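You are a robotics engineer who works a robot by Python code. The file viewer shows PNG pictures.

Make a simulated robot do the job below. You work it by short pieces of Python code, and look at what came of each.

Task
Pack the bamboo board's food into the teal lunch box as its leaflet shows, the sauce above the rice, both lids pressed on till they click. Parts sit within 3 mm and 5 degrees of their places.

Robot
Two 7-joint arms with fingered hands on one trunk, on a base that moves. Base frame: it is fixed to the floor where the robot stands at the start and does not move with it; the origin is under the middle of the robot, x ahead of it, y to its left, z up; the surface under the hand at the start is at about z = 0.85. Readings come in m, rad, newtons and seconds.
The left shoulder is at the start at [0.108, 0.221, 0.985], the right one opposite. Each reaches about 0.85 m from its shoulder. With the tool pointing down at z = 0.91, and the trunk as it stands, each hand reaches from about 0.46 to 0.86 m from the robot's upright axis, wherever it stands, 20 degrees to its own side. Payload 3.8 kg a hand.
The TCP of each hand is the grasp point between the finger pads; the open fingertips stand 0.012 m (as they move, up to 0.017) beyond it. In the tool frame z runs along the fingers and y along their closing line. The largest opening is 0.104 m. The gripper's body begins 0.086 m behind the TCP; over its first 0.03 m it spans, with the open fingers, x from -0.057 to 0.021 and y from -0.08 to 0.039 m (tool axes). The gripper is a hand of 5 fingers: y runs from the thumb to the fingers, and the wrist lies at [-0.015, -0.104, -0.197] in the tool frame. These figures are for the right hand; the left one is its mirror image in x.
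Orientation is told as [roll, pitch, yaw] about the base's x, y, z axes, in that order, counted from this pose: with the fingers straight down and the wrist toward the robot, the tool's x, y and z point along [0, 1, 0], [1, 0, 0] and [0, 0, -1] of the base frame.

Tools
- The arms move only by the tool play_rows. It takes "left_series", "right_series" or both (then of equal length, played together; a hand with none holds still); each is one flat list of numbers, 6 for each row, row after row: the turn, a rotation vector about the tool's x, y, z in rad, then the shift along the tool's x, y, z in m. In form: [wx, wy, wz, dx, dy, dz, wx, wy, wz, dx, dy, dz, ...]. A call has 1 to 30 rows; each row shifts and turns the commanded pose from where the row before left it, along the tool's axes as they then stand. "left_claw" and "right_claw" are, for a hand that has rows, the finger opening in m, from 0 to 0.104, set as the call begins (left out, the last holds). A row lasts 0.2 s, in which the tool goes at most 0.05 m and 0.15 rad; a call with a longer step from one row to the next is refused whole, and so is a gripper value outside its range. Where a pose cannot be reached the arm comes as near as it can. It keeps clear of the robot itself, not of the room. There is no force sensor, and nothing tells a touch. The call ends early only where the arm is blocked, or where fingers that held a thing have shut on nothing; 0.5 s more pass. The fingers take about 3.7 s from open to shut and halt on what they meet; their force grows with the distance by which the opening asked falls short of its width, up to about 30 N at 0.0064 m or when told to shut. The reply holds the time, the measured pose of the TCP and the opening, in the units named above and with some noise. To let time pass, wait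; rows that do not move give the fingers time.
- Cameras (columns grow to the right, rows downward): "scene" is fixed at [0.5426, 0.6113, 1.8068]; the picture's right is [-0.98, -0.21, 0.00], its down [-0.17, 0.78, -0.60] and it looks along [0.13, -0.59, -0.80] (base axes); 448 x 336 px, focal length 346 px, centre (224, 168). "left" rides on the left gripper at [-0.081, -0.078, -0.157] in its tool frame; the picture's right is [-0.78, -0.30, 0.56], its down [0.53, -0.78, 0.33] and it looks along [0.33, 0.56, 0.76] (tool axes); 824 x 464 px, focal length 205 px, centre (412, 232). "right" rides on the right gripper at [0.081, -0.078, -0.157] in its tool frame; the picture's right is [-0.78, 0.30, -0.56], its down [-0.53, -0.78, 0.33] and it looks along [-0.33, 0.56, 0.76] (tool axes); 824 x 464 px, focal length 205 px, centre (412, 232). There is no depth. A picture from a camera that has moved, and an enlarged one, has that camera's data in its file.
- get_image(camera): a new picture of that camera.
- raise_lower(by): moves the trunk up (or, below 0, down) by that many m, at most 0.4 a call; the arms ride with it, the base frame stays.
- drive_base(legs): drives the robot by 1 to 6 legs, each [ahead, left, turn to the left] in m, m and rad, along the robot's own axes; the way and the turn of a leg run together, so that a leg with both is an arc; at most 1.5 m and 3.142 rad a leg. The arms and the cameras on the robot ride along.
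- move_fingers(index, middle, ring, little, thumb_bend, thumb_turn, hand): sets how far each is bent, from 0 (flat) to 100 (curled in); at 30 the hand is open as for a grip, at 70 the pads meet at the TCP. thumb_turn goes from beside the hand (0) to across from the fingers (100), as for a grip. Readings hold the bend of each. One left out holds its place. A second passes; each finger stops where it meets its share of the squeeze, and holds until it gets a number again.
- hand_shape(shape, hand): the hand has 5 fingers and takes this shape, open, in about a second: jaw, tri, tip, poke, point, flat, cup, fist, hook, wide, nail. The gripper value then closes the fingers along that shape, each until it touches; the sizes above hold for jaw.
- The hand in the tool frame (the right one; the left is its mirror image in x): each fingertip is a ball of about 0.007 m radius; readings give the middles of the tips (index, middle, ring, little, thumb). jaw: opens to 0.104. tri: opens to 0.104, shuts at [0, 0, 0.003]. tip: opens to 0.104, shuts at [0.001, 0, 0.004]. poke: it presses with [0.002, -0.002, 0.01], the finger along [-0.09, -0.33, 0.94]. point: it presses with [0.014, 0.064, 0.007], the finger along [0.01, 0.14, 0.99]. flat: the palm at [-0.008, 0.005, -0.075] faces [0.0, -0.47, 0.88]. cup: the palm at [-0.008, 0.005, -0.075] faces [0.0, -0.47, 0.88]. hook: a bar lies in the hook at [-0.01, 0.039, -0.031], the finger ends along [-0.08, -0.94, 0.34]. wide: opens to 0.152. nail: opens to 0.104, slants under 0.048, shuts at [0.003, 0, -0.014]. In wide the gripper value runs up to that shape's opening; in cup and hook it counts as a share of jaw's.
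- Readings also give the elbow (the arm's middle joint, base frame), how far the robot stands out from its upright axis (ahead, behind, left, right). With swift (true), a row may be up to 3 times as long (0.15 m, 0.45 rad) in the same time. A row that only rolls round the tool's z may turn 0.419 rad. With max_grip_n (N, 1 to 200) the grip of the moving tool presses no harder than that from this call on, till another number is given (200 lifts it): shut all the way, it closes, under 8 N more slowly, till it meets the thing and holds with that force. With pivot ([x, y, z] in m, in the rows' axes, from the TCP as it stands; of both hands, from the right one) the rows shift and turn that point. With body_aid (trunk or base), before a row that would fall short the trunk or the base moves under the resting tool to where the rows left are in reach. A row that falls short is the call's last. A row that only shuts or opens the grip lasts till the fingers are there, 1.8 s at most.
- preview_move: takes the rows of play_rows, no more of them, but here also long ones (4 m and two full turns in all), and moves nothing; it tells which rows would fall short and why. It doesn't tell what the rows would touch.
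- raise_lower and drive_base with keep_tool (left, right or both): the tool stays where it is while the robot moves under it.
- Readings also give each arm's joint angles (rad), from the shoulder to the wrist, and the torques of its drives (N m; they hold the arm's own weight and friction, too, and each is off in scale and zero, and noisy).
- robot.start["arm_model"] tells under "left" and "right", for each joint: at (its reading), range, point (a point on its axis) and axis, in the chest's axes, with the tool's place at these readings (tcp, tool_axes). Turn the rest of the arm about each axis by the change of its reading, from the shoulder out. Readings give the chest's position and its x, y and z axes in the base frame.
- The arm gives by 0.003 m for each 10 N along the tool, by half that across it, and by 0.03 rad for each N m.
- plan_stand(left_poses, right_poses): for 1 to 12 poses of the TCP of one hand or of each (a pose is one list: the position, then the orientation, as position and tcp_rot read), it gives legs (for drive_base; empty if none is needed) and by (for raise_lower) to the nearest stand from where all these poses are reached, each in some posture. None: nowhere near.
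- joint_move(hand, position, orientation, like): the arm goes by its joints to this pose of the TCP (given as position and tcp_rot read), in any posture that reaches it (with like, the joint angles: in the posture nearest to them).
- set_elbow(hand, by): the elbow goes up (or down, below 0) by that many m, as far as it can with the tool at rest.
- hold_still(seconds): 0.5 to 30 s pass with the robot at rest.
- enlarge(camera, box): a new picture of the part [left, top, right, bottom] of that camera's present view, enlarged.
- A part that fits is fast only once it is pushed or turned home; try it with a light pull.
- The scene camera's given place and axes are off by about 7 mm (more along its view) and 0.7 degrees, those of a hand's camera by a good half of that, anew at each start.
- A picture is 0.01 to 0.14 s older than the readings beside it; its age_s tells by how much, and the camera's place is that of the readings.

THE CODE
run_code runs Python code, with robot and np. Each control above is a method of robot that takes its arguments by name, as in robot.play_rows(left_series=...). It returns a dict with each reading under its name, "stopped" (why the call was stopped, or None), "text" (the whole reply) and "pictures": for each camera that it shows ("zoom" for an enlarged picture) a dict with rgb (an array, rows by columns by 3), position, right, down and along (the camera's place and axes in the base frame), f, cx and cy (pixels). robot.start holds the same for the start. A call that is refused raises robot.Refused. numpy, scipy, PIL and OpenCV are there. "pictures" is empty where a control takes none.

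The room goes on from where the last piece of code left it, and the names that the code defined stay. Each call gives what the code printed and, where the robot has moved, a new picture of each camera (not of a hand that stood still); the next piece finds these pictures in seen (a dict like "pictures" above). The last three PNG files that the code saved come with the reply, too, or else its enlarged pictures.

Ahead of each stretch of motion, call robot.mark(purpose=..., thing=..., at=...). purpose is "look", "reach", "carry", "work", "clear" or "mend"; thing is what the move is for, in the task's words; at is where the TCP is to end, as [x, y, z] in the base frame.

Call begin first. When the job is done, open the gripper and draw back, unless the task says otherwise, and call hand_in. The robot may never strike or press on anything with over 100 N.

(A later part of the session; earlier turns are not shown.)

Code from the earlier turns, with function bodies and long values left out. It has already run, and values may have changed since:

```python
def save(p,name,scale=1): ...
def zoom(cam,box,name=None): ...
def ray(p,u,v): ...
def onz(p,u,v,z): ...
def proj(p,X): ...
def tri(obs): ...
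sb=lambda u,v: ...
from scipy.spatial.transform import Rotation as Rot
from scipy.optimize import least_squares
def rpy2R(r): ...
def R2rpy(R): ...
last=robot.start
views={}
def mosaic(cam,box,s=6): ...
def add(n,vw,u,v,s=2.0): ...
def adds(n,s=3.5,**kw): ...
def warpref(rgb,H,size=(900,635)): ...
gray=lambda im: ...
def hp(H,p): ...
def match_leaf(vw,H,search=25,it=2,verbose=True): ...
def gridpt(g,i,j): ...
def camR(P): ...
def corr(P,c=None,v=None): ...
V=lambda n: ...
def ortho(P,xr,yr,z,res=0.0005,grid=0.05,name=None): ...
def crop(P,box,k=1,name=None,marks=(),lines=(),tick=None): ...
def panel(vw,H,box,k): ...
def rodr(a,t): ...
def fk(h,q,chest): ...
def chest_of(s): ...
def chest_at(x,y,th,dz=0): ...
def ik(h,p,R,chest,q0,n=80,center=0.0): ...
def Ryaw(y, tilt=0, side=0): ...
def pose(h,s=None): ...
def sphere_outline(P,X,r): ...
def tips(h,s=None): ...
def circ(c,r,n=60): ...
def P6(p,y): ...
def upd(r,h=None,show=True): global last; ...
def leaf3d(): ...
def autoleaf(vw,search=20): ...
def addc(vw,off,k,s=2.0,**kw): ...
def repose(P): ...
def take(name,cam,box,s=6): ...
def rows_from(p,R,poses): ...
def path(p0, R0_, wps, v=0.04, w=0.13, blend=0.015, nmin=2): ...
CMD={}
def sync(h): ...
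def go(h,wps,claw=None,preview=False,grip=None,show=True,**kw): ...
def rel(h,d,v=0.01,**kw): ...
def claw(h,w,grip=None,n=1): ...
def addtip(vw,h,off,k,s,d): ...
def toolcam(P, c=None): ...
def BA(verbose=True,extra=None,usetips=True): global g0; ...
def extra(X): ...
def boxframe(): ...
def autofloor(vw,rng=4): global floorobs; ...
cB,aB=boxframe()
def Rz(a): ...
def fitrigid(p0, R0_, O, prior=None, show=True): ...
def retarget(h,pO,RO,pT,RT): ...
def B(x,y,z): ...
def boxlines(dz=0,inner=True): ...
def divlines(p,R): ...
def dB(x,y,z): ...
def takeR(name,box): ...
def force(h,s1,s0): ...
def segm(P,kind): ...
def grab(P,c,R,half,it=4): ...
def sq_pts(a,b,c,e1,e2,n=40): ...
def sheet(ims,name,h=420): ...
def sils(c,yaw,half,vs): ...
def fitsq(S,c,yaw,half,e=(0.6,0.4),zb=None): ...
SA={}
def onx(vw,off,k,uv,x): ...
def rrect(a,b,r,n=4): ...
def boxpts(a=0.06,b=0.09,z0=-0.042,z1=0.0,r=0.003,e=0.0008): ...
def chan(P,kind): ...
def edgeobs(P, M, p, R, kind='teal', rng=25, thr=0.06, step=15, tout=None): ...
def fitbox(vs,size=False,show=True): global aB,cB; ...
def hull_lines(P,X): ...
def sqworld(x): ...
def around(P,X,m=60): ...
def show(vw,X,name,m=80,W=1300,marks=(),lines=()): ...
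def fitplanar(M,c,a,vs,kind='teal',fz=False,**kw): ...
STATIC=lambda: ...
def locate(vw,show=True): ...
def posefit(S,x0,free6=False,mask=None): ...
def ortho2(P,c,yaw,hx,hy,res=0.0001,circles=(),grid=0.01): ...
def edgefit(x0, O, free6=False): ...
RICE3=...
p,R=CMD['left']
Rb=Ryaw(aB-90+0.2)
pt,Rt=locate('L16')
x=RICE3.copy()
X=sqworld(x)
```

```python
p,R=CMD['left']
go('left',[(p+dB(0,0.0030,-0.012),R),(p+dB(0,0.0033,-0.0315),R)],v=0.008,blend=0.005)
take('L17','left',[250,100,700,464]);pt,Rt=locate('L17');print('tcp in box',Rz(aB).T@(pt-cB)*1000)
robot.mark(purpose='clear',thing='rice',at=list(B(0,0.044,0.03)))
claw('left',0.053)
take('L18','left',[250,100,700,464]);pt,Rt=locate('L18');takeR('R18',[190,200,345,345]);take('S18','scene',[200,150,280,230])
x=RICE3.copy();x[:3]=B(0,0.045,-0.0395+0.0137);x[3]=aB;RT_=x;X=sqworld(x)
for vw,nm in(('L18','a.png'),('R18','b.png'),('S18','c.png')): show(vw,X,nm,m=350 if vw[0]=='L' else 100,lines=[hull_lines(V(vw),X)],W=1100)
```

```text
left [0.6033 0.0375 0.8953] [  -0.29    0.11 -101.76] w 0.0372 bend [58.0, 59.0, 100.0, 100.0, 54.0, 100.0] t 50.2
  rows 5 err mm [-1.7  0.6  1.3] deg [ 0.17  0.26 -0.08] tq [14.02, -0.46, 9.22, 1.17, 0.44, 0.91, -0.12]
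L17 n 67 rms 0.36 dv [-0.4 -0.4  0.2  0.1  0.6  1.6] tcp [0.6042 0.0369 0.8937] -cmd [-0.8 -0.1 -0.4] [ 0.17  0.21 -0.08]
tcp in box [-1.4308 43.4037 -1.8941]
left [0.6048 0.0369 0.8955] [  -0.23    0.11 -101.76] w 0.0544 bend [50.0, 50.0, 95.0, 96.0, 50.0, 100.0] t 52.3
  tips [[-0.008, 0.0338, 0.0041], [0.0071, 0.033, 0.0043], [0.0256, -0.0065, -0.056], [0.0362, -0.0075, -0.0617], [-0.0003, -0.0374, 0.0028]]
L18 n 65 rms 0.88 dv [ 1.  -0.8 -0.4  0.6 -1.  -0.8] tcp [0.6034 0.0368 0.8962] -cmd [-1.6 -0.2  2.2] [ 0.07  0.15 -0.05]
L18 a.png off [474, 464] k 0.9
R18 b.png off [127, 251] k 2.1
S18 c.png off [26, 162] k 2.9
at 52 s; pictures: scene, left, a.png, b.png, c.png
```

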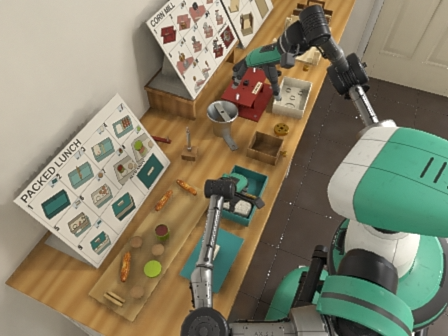

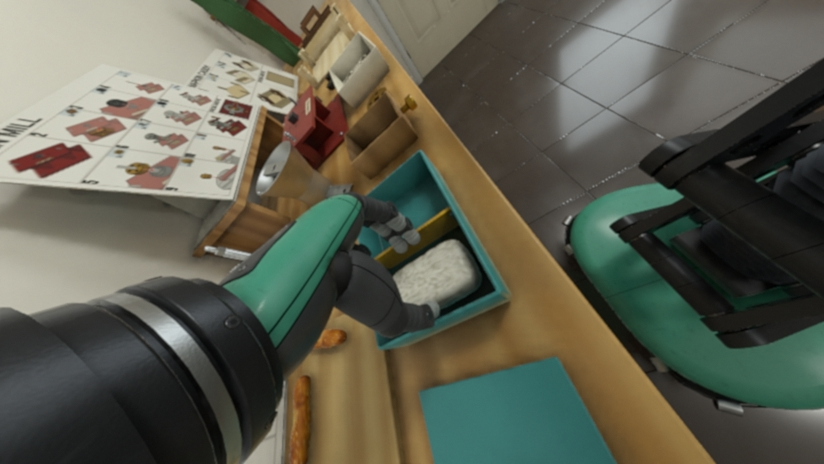

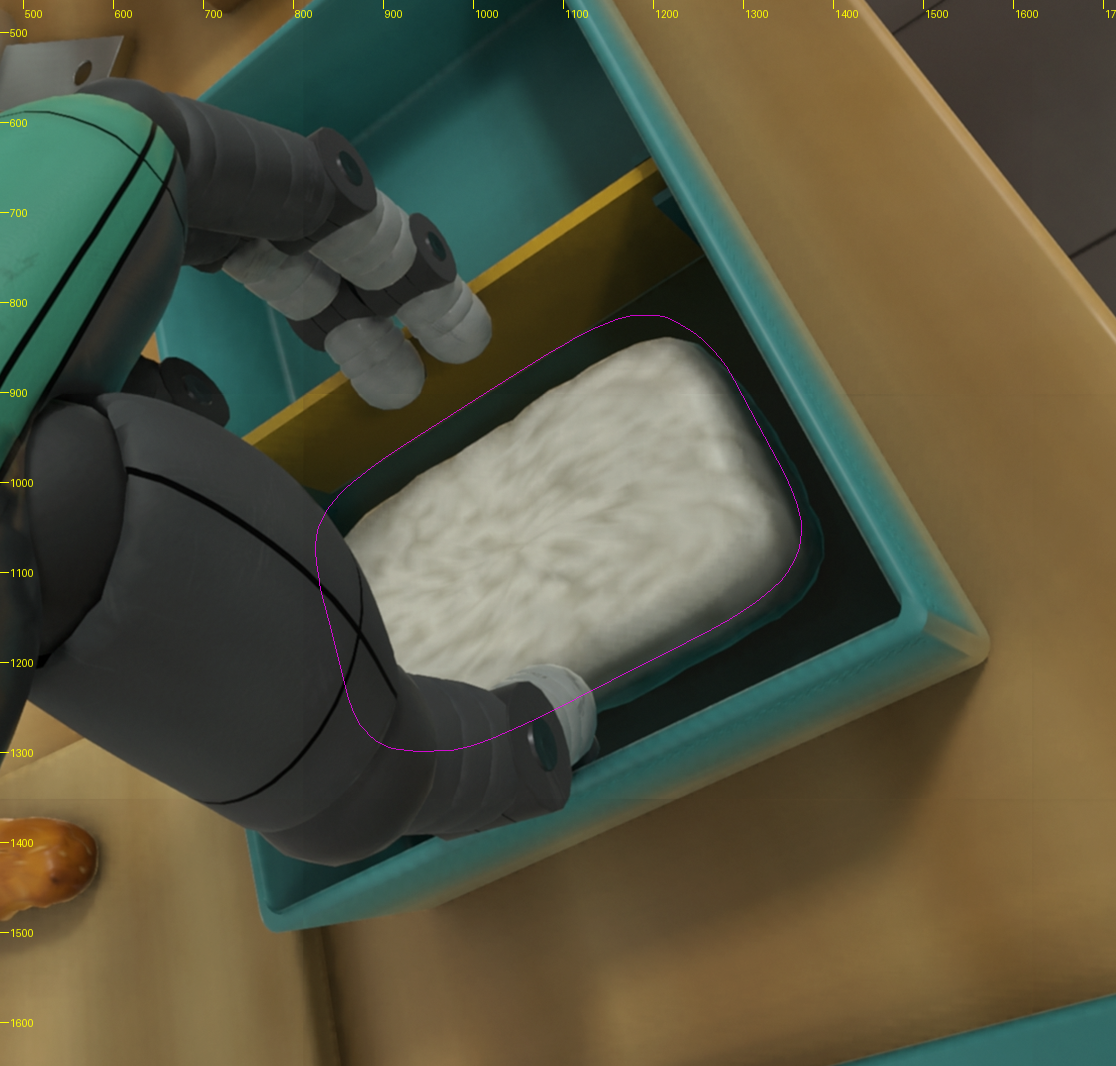

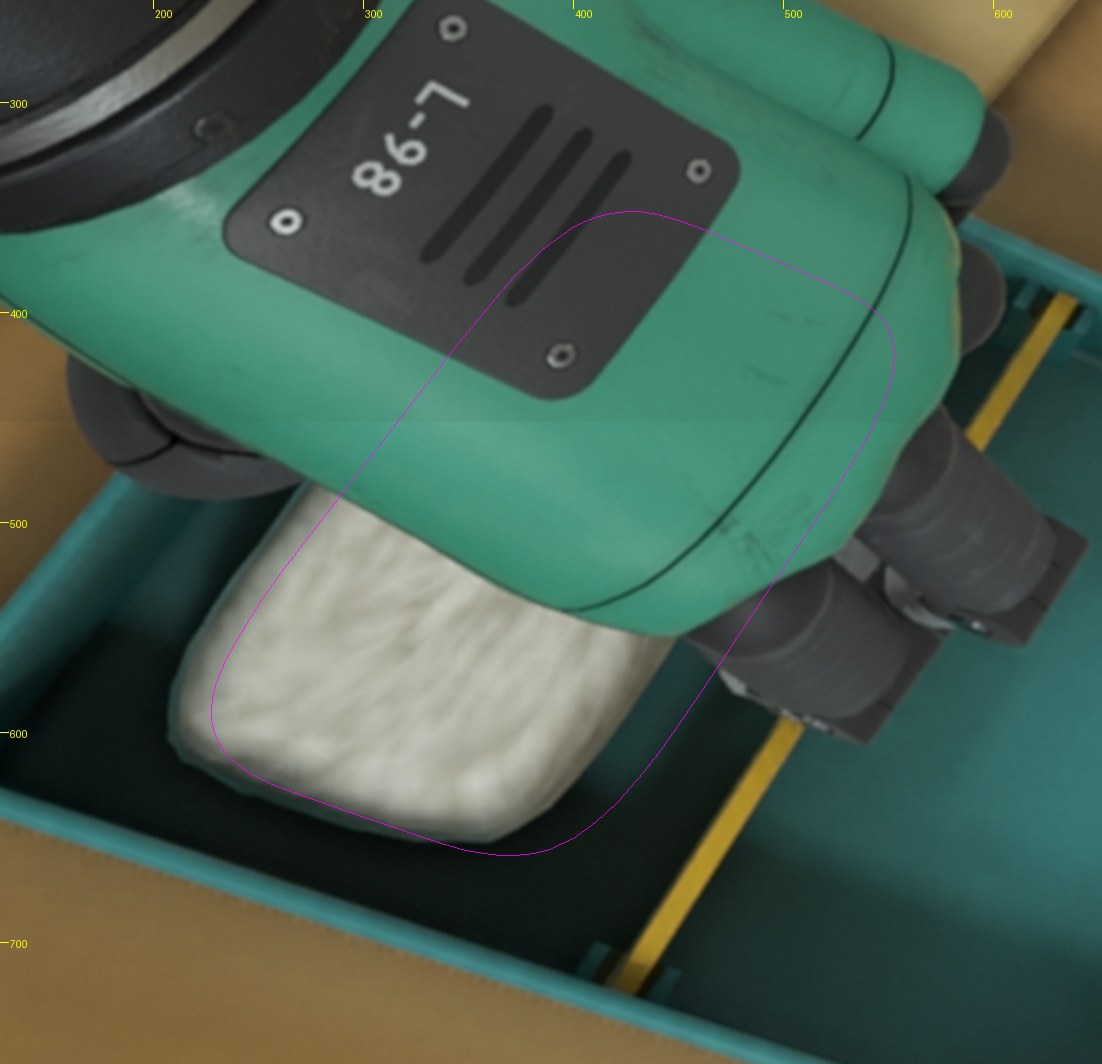

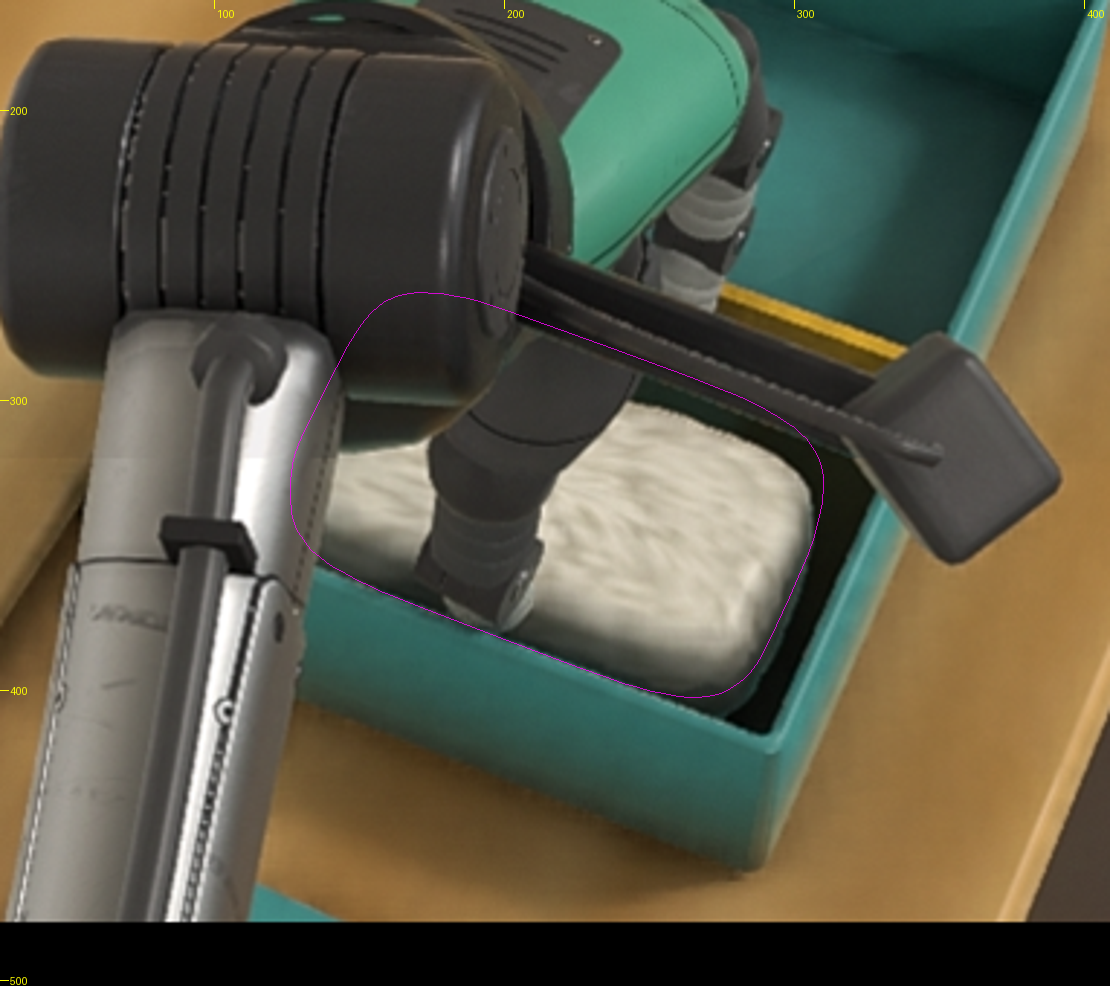

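```python
fitbox(['R18','S18']);pt,Rt=locate('L18')
def inbox(x): return np.r_[(Rz(aB).T@(x[:3]-cB))*1000,(x[3]-aB+90)%180-90].round(1)
def edgefit(x0,O,free6=False,fw=False):
    M0=sq_pts(*x0[4:9]);OO=[(V(v),np.array(off)+np.array(u)/k) for v,off,k,u in O]
    DD=np.stack([np.cos(np.arange(180)*np.pi/90),np.sin(np.arange(180)*np.pi/90)])
    def res(d):
        M=M0*[1,1+d[6]/x0[5],1]
        X=M@(Rot.from_rotvec(d[3:6]*20).as_matrix()@Rz(x0[3])).T+x0[:3]+d[:3];r=[]
        for P,u in OO: r.append((u@DD-(proj(P,X)@DD).max(0)).max(1))
        return np.concatenate(r+[d[2:5]/(0.003 if free6 else 1e-6),[d[6]/(0.003 if fw else 1e-6)]])
    s=least_squares(res,np.zeros(7),x_scale=0.001,loss='soft_l1',f_scale=2.5);x=x0.copy();x[:3]+=s.x[:3];x[3]+=np.degrees(s.x[5]*20);x[5]+=s.x[6]
    print('pose',x[:4],'w',2*x[5],'tilt',np.degrees(s.x[3:5]*20).round(1),'res',s.fun.round(0));return x
O=[('L18',(474,464),0.9,[(347,537),(420,478),(510,422),(600,362),(665,337),(715,355),(760,410),(800,480),(823,545),(805,595),(740,640),(660,682),(605,707)]),
('R18',(127,251),2.1,[(303,483),(240,572),(185,655),(167,720),(185,762),(260,797),(380,835),(485,843),(550,810),(610,735),(675,642)]),
('S18',(26,162),2.9,[(640,402),(720,425),(795,468),(812,520),(800,600),(770,675),(730,712)])]
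x=edgefit(RT_,O,fw=True);print(inbox(x));RICE4=x
T=np.array(last['left_fingertips'])@Rt.T+pt;print((T[[0,1,4]]-cB)@Rz(aB)*1000)
```

```text
box [ 0.5974 -0.0026  0.8955] -11.95 dsize [0. 0.] n 134 mad 0.39
L18 n 64 rms 0.24 dv [-0.1 -0.4 -0.4  1.1 -0.2  0.5] tcp [0.604  0.0369 0.8946] -cmd [-1.  -0.   0.6] [ 0.13  0.14 -0.02]
pose [  0.6057   0.0452   0.8697 -10.1648] w 0.052235435536582685 tilt [-0.  0.] res [-1. -1. -5. -1.  2.  0. -1. -2. -1.  4.  1. -2. -6.  1. -0.  1.  0.  1. -0.  0.  0.  3.  2.  3. -1.  1.  1. -1.  1.  1. -1. -0. -0.  0. -1.]
[ -1.7  48.5 -25.8   1.8]
[[-9.5994  6.1858 -5.0563]
 [ 5.4962  7.0539 -5.2971]
 [-2.2148 77.4173 -3.6532]]
at 52 s; pictures: none, as the robot has not moved
```

```python
ZF=-0.0395
robot.mark(purpose='work',thing='rice',at=list(B(0,0.035,0.0)))
offL=pt-CMD['left'][0]
th=np.array(last['left_fingertips'][4])
def tipto(X,R,tip): return (X-R@tip-offL,R)
Rn=Ryaw(aB-90+0.2,-9)
go('left',[tipto(B(-0.0022,0.0755,ZF+0.034),Rn,th),tipto(B(-0.002,0.0742,ZF+0.031),Rn,th)+(0.002,),tipto(B(-0.0005,0.0706,ZF+0.031),Rn,th)+(0.002,)],v=0.005,w=0.06,blend=0.001)
take('L19','left',[250,100,700,464]);takeR('R19',[190,200,345,345]);take('S19','scene',[200,150,280,230]);fitbox(['R19','S19']);pt,Rt=locate('L19')
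T=np.array(last['left_fingertips'])@Rt.T+pt;print((T[[0,1,4]]-cB)@Rz(aB)*1000)
x=RICE4.copy();x[:3]=B(0,0.045,ZF+0.0137);x[3]=aB;RT_=x;X=sqworld(x)
for vw,nm in(('L19','a.png'),('R19','b.png'),('S19','c.png')): show(vw,X,nm,m=250 if vw[0]=='L' else 100,lines=[hull_lines(V(vw),X)],W=1100)
```

```text
left [0.6056 0.0329 0.8965] [   0.06   -8.77 -101.7 ] w 0.058 bend [50.0, 49.0, 95.0, 96.0, 46.0, 100.0] t 54.2
  rows 7 err mm [0.2 2.1 1.4] deg [ 0.22 -0.1   0.06] tq [12.15, -1.13, 8.27, 1.5, 0.25, 0.98, -0.02]
box [0.5982 0.0005 0.8955] -12.15 dsize [0. 0.] n 135 mad 0.51
L19 n 30 rms 0.46 dv [ 0.3 -0.8 -0.6  1.  -0.4  1.7] tcp [0.6049 0.0316 0.8949] -cmd [-0.5  0.8 -0.2] [ 0.12 -0.08  0.11]
[[-7.6979 -2.3142  0.4747]
 [ 7.6998 -1.9807  0.458 ]
 [-0.8321 70.5873 -9.4595]]
L19 a.png off [598, 635] k 1.0
R19 b.png off [109, 243] k 2.1
S19 c.png off [21, 174] k 2.9
at 54 s; pictures: scene, left, a.png, b.png, c.png
```

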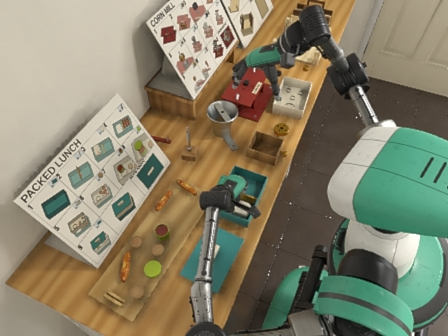

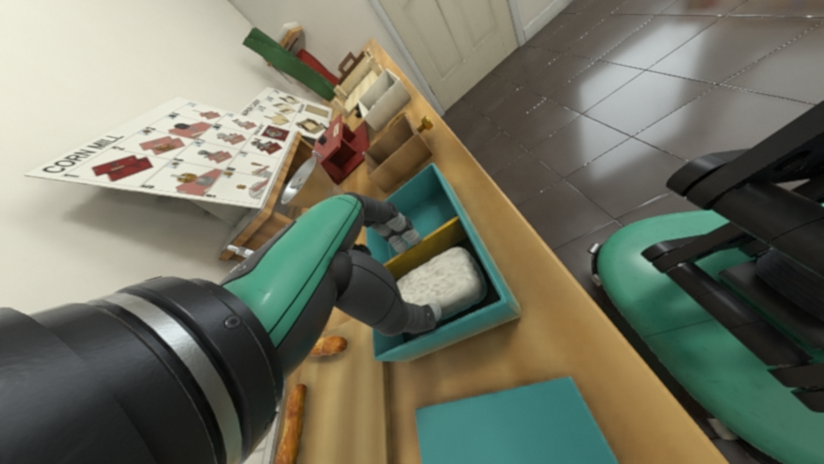

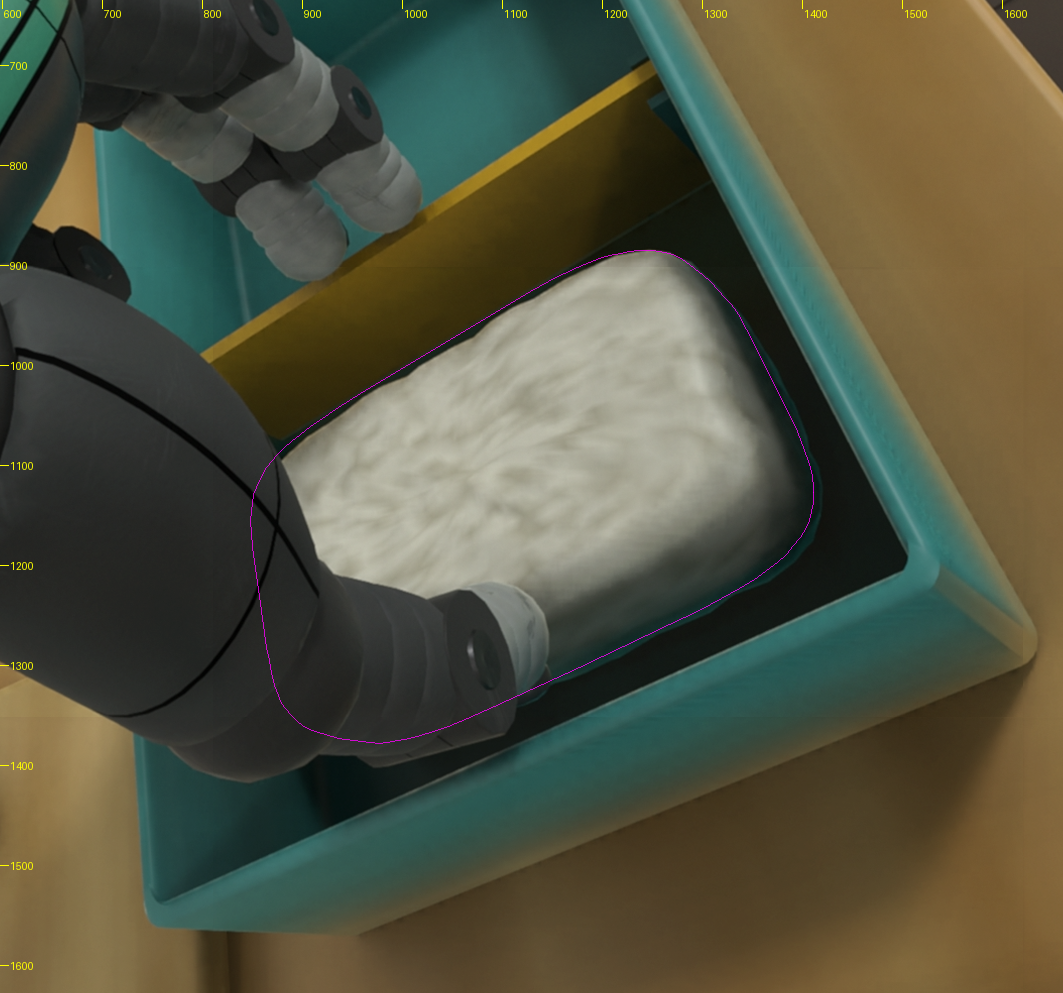

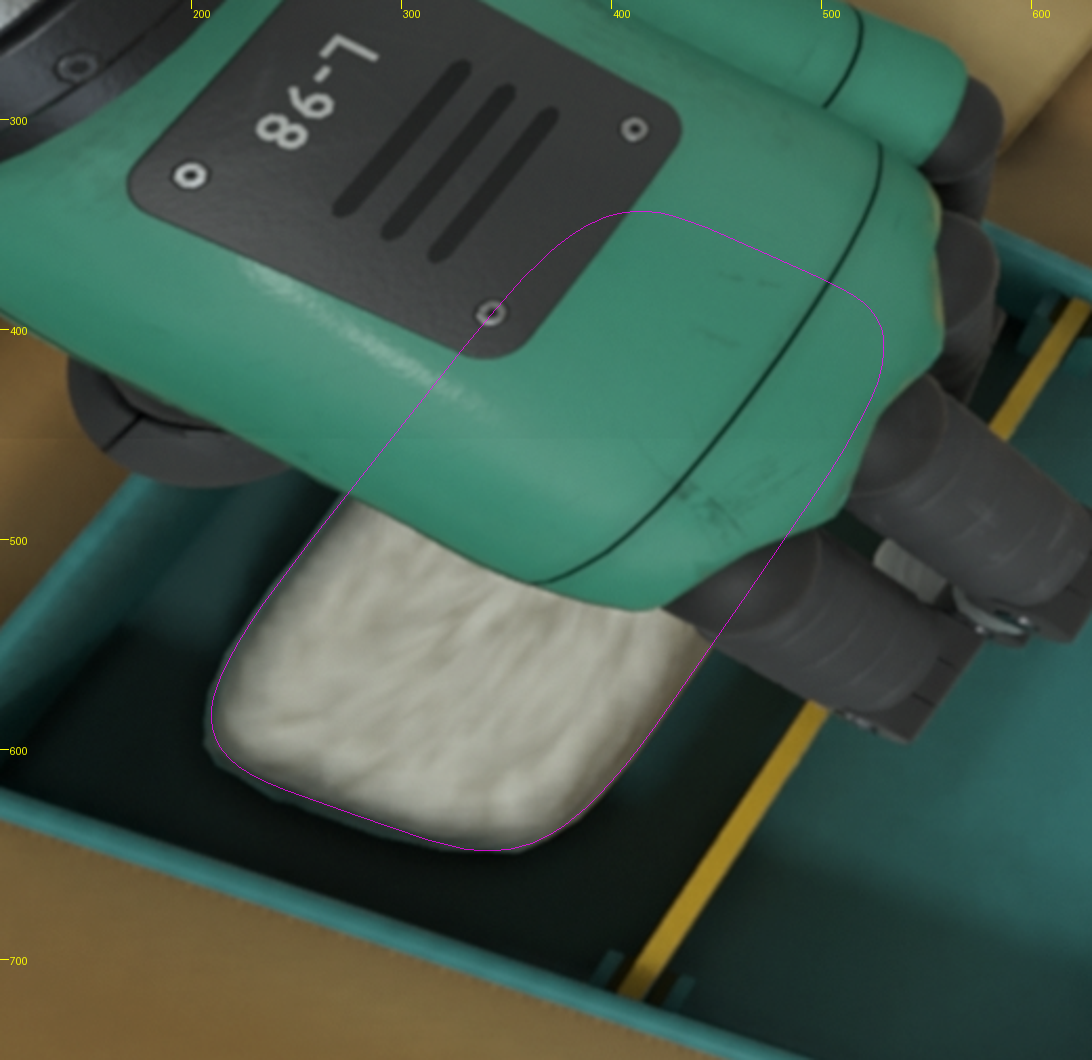

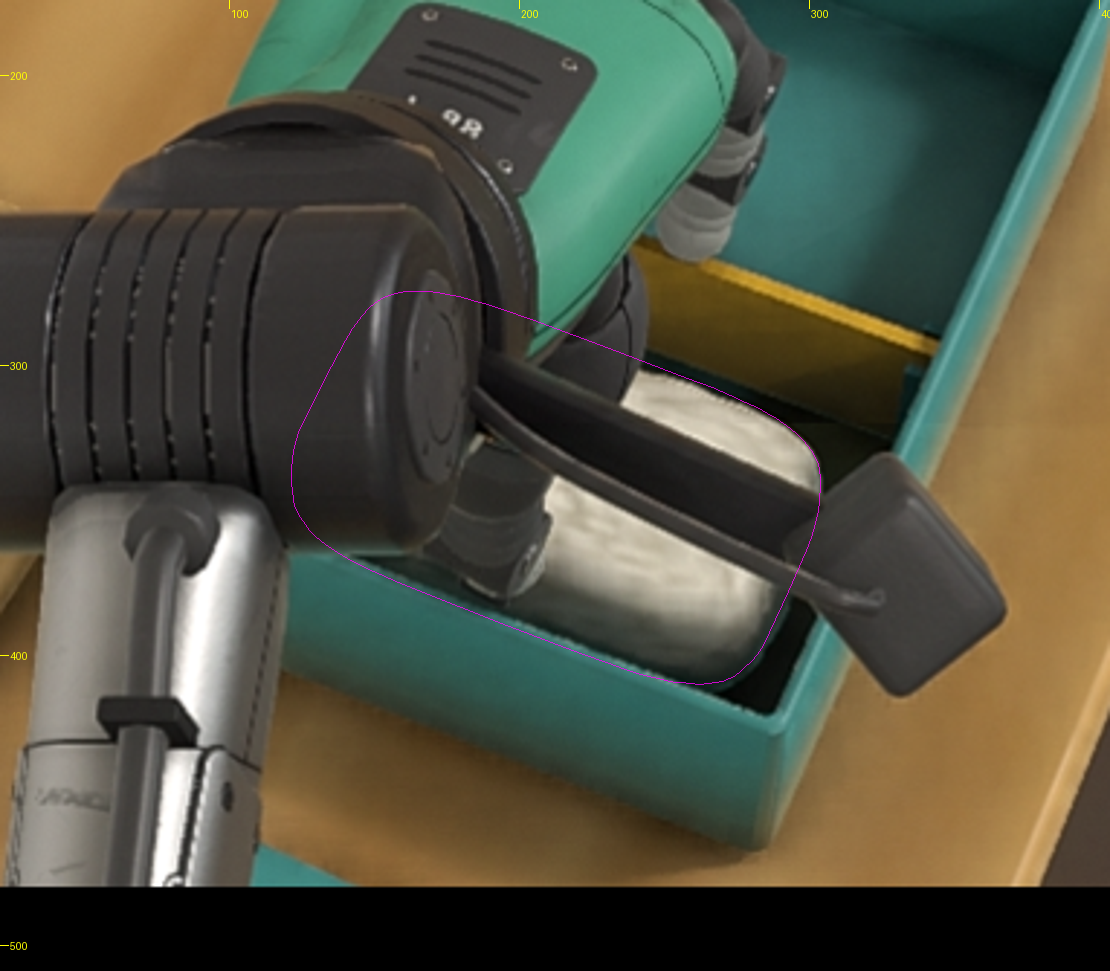

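```python
robot.mark(purpose='clear',thing='rice',at=list(B(0,0.03,0.035)))
p,R=CMD['left'];go('left',[(p+[0,0,0.032],R)],v=0.015)
c=SA['C'];robot.mark(purpose='reach',thing='first sausage',at=[c[0],c[1],0.8735])
upd(robot.hand_shape(shape='tip',hand='left'),'left')
Rc=Ryaw(c[3]-90+0.2)
go('left',[((0.74,0.01,0.93),Rc),((c[0]-0.0015,c[1]-0.001,0.898),Rc)],claw=0.034,v=0.025,blend=0.03)
take('L20','left',[250,0,700,400]);takeR('R20',[190,150,345,345]);take('S20','scene',[200,150,280,230]);fitbox(['R20','S20']);pt,Rt=locate('L20');print(last['left_fingertips'])
x=RICE4.copy();x[:3]=B(0,0.045,ZF+0.0137);x[3]=aB;RT_=x;X=sqworld(x)
for vw,nm in(('R20','b.png'),('S20','c.png')): show(vw,X,nm,m=100,lines=[hull_lines(V(vw),X)],W=1100)
X=sqworld(c);show('L20',X,'a.png',m=250,lines=[hull_lines(V('L20'),X)],W=1000)
```

```text
left [0.6067 0.0334 0.9269] [   0.06   -8.88 -101.7 ] w 0.0539 bend [50.0, 49.0, 95.0, 96.0, 48.0, 100.0] t 55.2
  rows 3 err mm [ 1.3  2.6 -0.2] deg [ 0.11 -0.08  0.06] tq [13.23, -0.83, 8.94, 0.95, 0.4, 0.78, -0.08]
left [0.6068 0.0334 0.9267] [   0.06   -8.88 -101.7 ] w 0.0907 bend [32.0, 91.0, 95.0, 96.0, 34.0, 98.0] t 56.1
left [0.7758 0.0034 0.8968] [   0.11   -0.23 -116.83] w 0.034 bend [57.0, 93.0, 95.0, 96.0, 57.0, 100.0] t 58.5
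  rows 9 err mm [-0.7  1.  -1.2] deg [-0.26  0.    0.02] tq [17.65, -0.45, 5.48, 2.29, 0.72, 0.28, -0.02]
box [0.5983 0.001  0.8955] -12.19 dsize [0. 0.] n 188 mad 0.71
L20 n 25 rms 0.17 dv [-0.2  0.1  0.2  0.5  0.5  0.3] tcp [0.776  0.0038 0.896 ] -cmd [-0.5  1.4 -2. ] [-0.21  0.01 -0.03]
[[0.0003, 0.0238, 0.0041], [0.0088, -0.0038, -0.0467], [0.0252, -0.0067, -0.0546], [0.0366, -0.0081, -0.0615], [-0.0001, -0.0246, 0.003]]
R20 b.png off [107, 542] k 2.1
S20 c.png off [21, 175] k 2.9
L20 a.png off [617, 1251] k 1.1
at 58 s; pictures: scene, left, b.png, c.png, a.png
```

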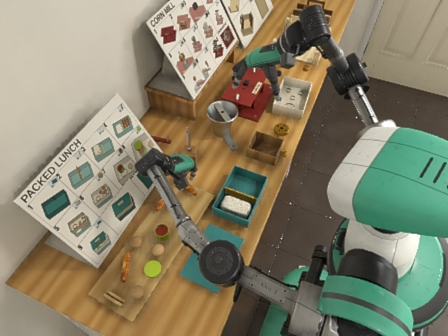

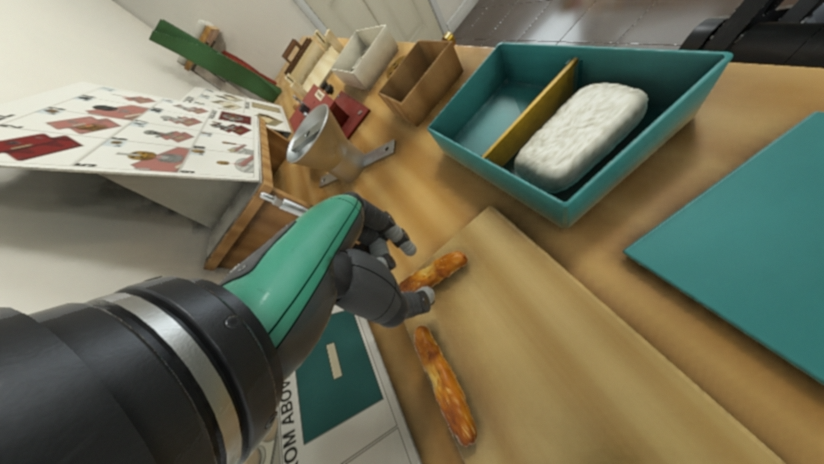

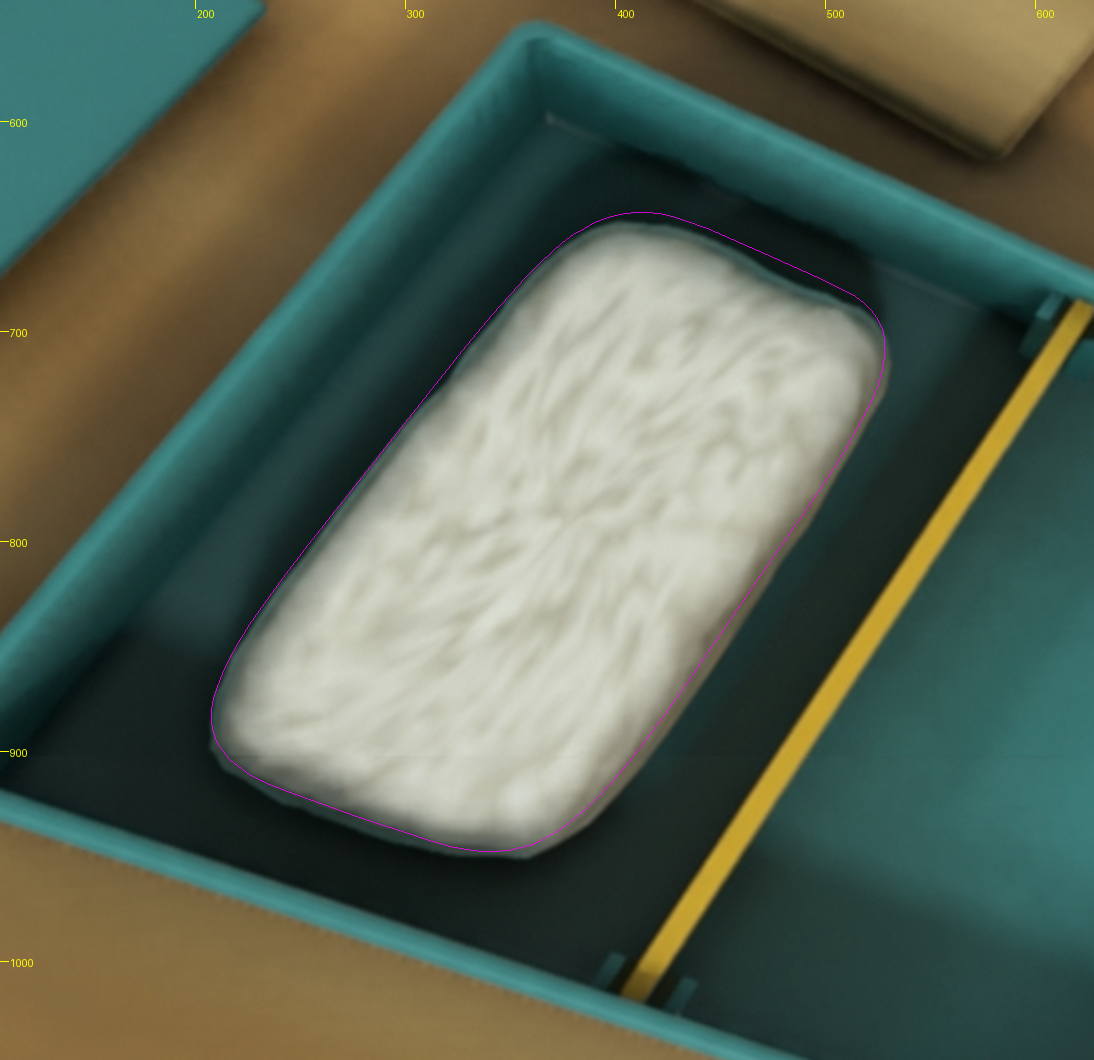

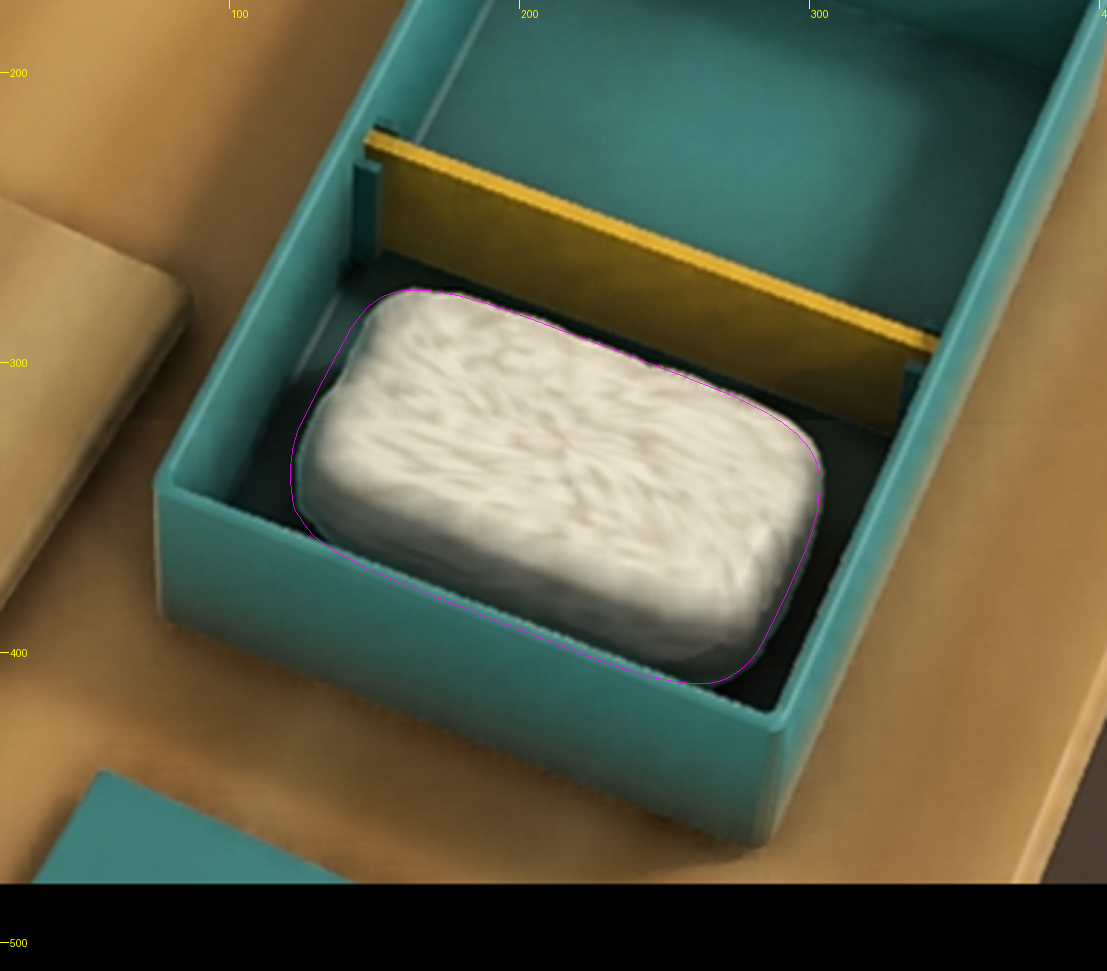

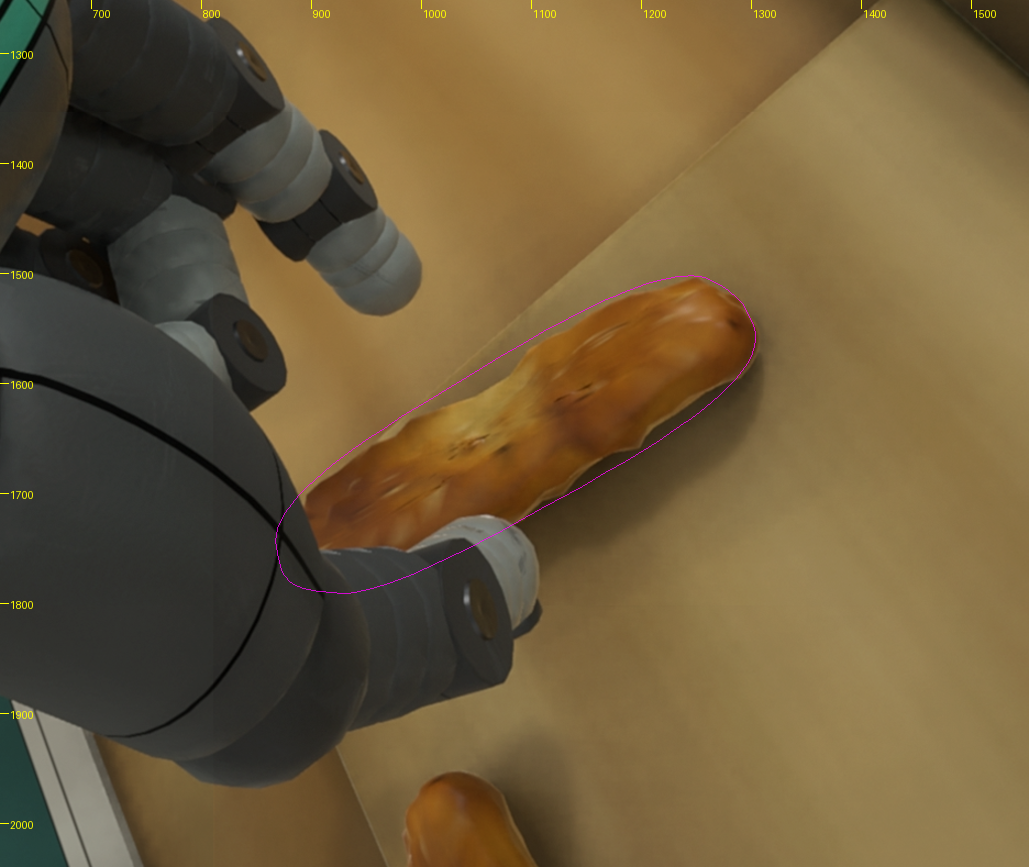

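```python
offL=pt-CMD['left'][0]
go('left',[(np.array([c[0],c[1],0.8735])-offL*[1,1,0.7],Rc)],v=0.008)
claw('left',0.0,grip=4)
take('L21','left',[250,0,700,400]);pt,Rt=locate('L21');show('L21',X,'a.png',m=200,lines=[hull_lines(V('L21'),X)],W=1000)
T=np.array(last['left_fingertips'])@Rt.T+pt;print((T[[0,4]]-c[:3])@Rz(c[3])*1000)
```

```text
left [0.7792 0.0006 0.874 ] [   0.23   -0.11 -116.83] w 0.034 bend [57.0, 93.0, 95.0, 96.0, 57.0, 100.0] t 59.5
  rows 4 err mm [ 0.6 -1.4 -0.9] deg [-0.21 -0.15  0.02] tq [17.89, -1.24, 5.53, 2.31, 0.74, 0.29, -0.07]
left [0.7793 0.0008 0.8742] [   0.23   -0.11 -116.83] w 0.0166 bend [63.0, 95.0, 98.0, 99.0, 65.0, 100.0] t 61.0
  tips [[0.0003, 0.0162, 0.004], [0.0089, -0.0034, -0.0506], [0.0256, -0.0071, -0.0592], [0.0355, -0.0085, -0.066], [0.0004, -0.0137, 0.0019]]
L21 n 29 rms 0.31 dv [-0.4  0.3  0.2  1.   1.   0.3] tcp [0.7797 0.0018 0.8732] -cmd [ 1.1 -0.2 -1.7] [-0.15 -0.12 -0.03]
L21 a.png off [600, 1246] k 1.1
[[  2.5391 -16.9009   0.6415]
 [  2.5419  13.0023   2.6985]]
at 61 s; pictures: scene, left, a.png
```

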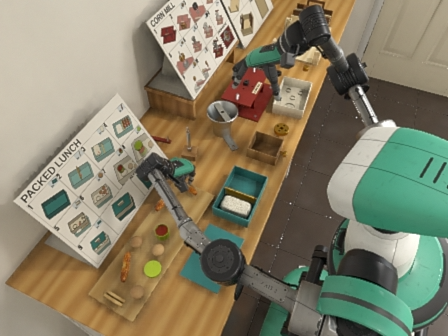

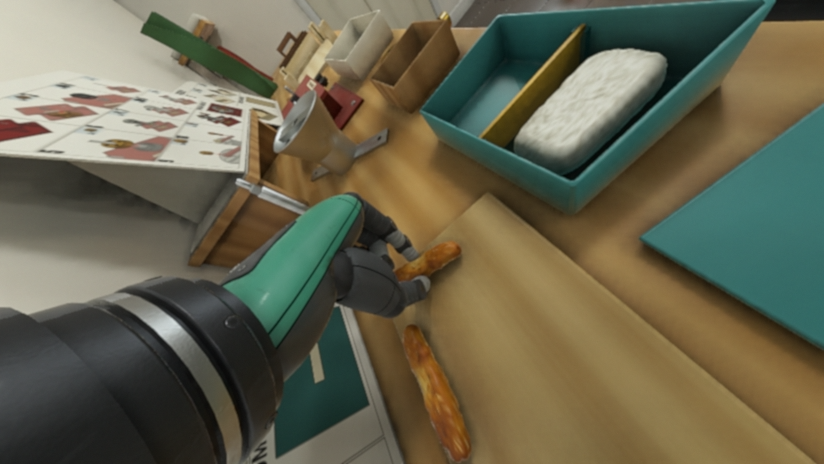

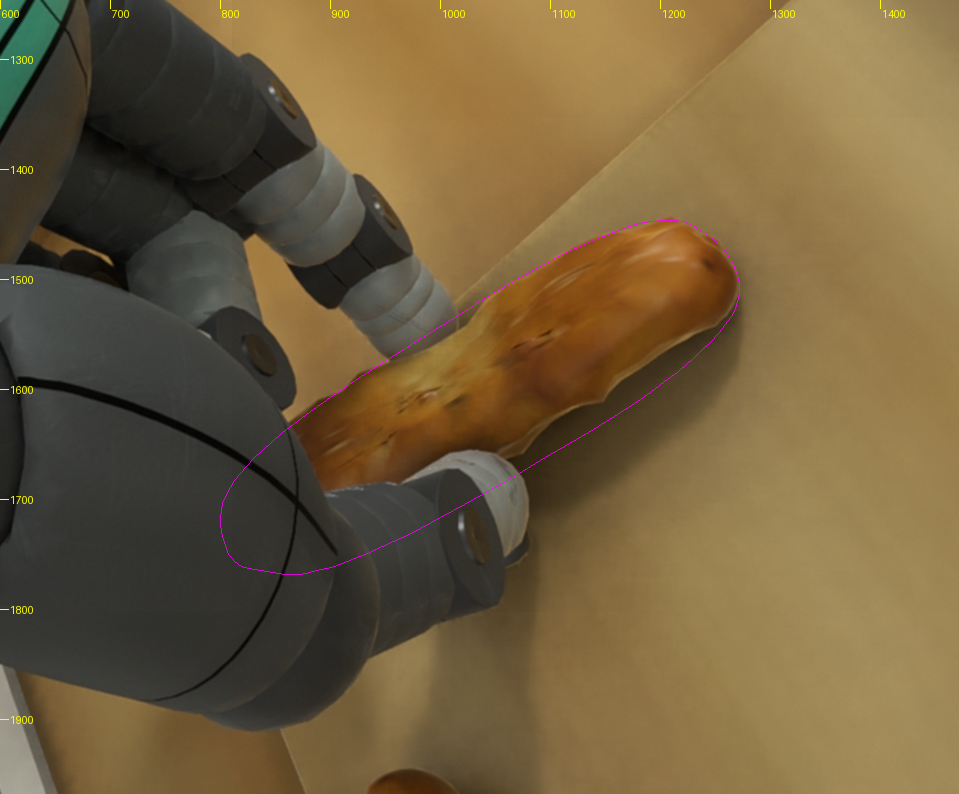

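```python
robot.mark(purpose='carry',thing='first sausage',at=list(B(0.0025,-0.043,ZF+0.012)))
p,R=CMD['left'];Rb=Ryaw(aB-90);offB=np.array([-0.0005,0.0008,0.0])
go('left',[(p+[0,0,0.015],R,0.008),(p+[-0.02,0,0.05],R),(B(0.0025,-0.043,0.03)-offB,Rb),(B(0.0025,-0.043,ZF+0.024)-offB,Rb,0.015)],blend=0.012)
def look(n,sbox=[200,150,280,230]):
    global pt,Rt,offL
    take('L%d'%n,'left',[250,60,720,464]);takeR('R%d'%n,[190,200,345,345]);take('S%d'%n,'scene',sbox);fitbox(['R%d'%n,'S%d'%n]);pt,Rt=locate('L%d'%n);offL=pt-CMD['left'][0]
    T=np.array(last['left_fingertips'])@Rt.T+pt;print('tips in box (h over floor)',(((T[[0,1,4]]-cB)@Rz(aB)-[0,0,ZF])*1000).round(1).tolist())
def show3(n,X,mL=250,m=100,W=1000,extra=()):
    for c_,nm in zip('LRS',('a.png','b.png','c.png')):
        vw='%s%d'%(c_,n);show(vw,X,nm,m=mL if c_=='L' else m,lines=[hull_lines(V(vw),Y) for Y in (X,)+tuple(extra)],W=W)
look(22)
def saus(x,y,h=0,a=0):
    s=SA['C'].copy();s[:3]=B(x,y,ZF+0.0072+h);s[3]=aB+a;return s
show3(22,sqworld(saus(0,-0.0443,0.012)))
```

```text
left [ 0.5923 -0.0432  0.8791] [  -0.17    0.06 -102.22] w 0.0148 bend [62.0, 98.0, 100.0, 100.0, 66.0, 100.0] t 64.1
  rows 13 err mm [ 0.2 -0.8 -0.9] deg [ 0.09  0.16 -0.03] tq [13.69, -1.66, 9.07, 0.7, 0.18, 0.84, -0.02]
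box [0.5981 0.0009 0.8955] -12.18 dsize [0. 0.] n 100 mad 0.51
L22 n 49 rms 0.17 dv [-0.6 -0.5  0.   0.5  0.5 -0.1] tcp [ 0.5922 -0.0426  0.8792] -cmd [ 0.  -0.2 -0.9] [ 0.09  0.09 -0.01]
tips in box (h over floor) [[3.7, -60.0, 19.1], [13.4, -39.7, 78.6], [2.5, -30.0, 20.1]]
L22 a.png off [550, 823] k 1.0
R22 b.png off [464, 377] k 2.2
S22 c.png off [100, 70] k 2.9
at 64 s; pictures: scene, left, a.png, b.png, c.png
```

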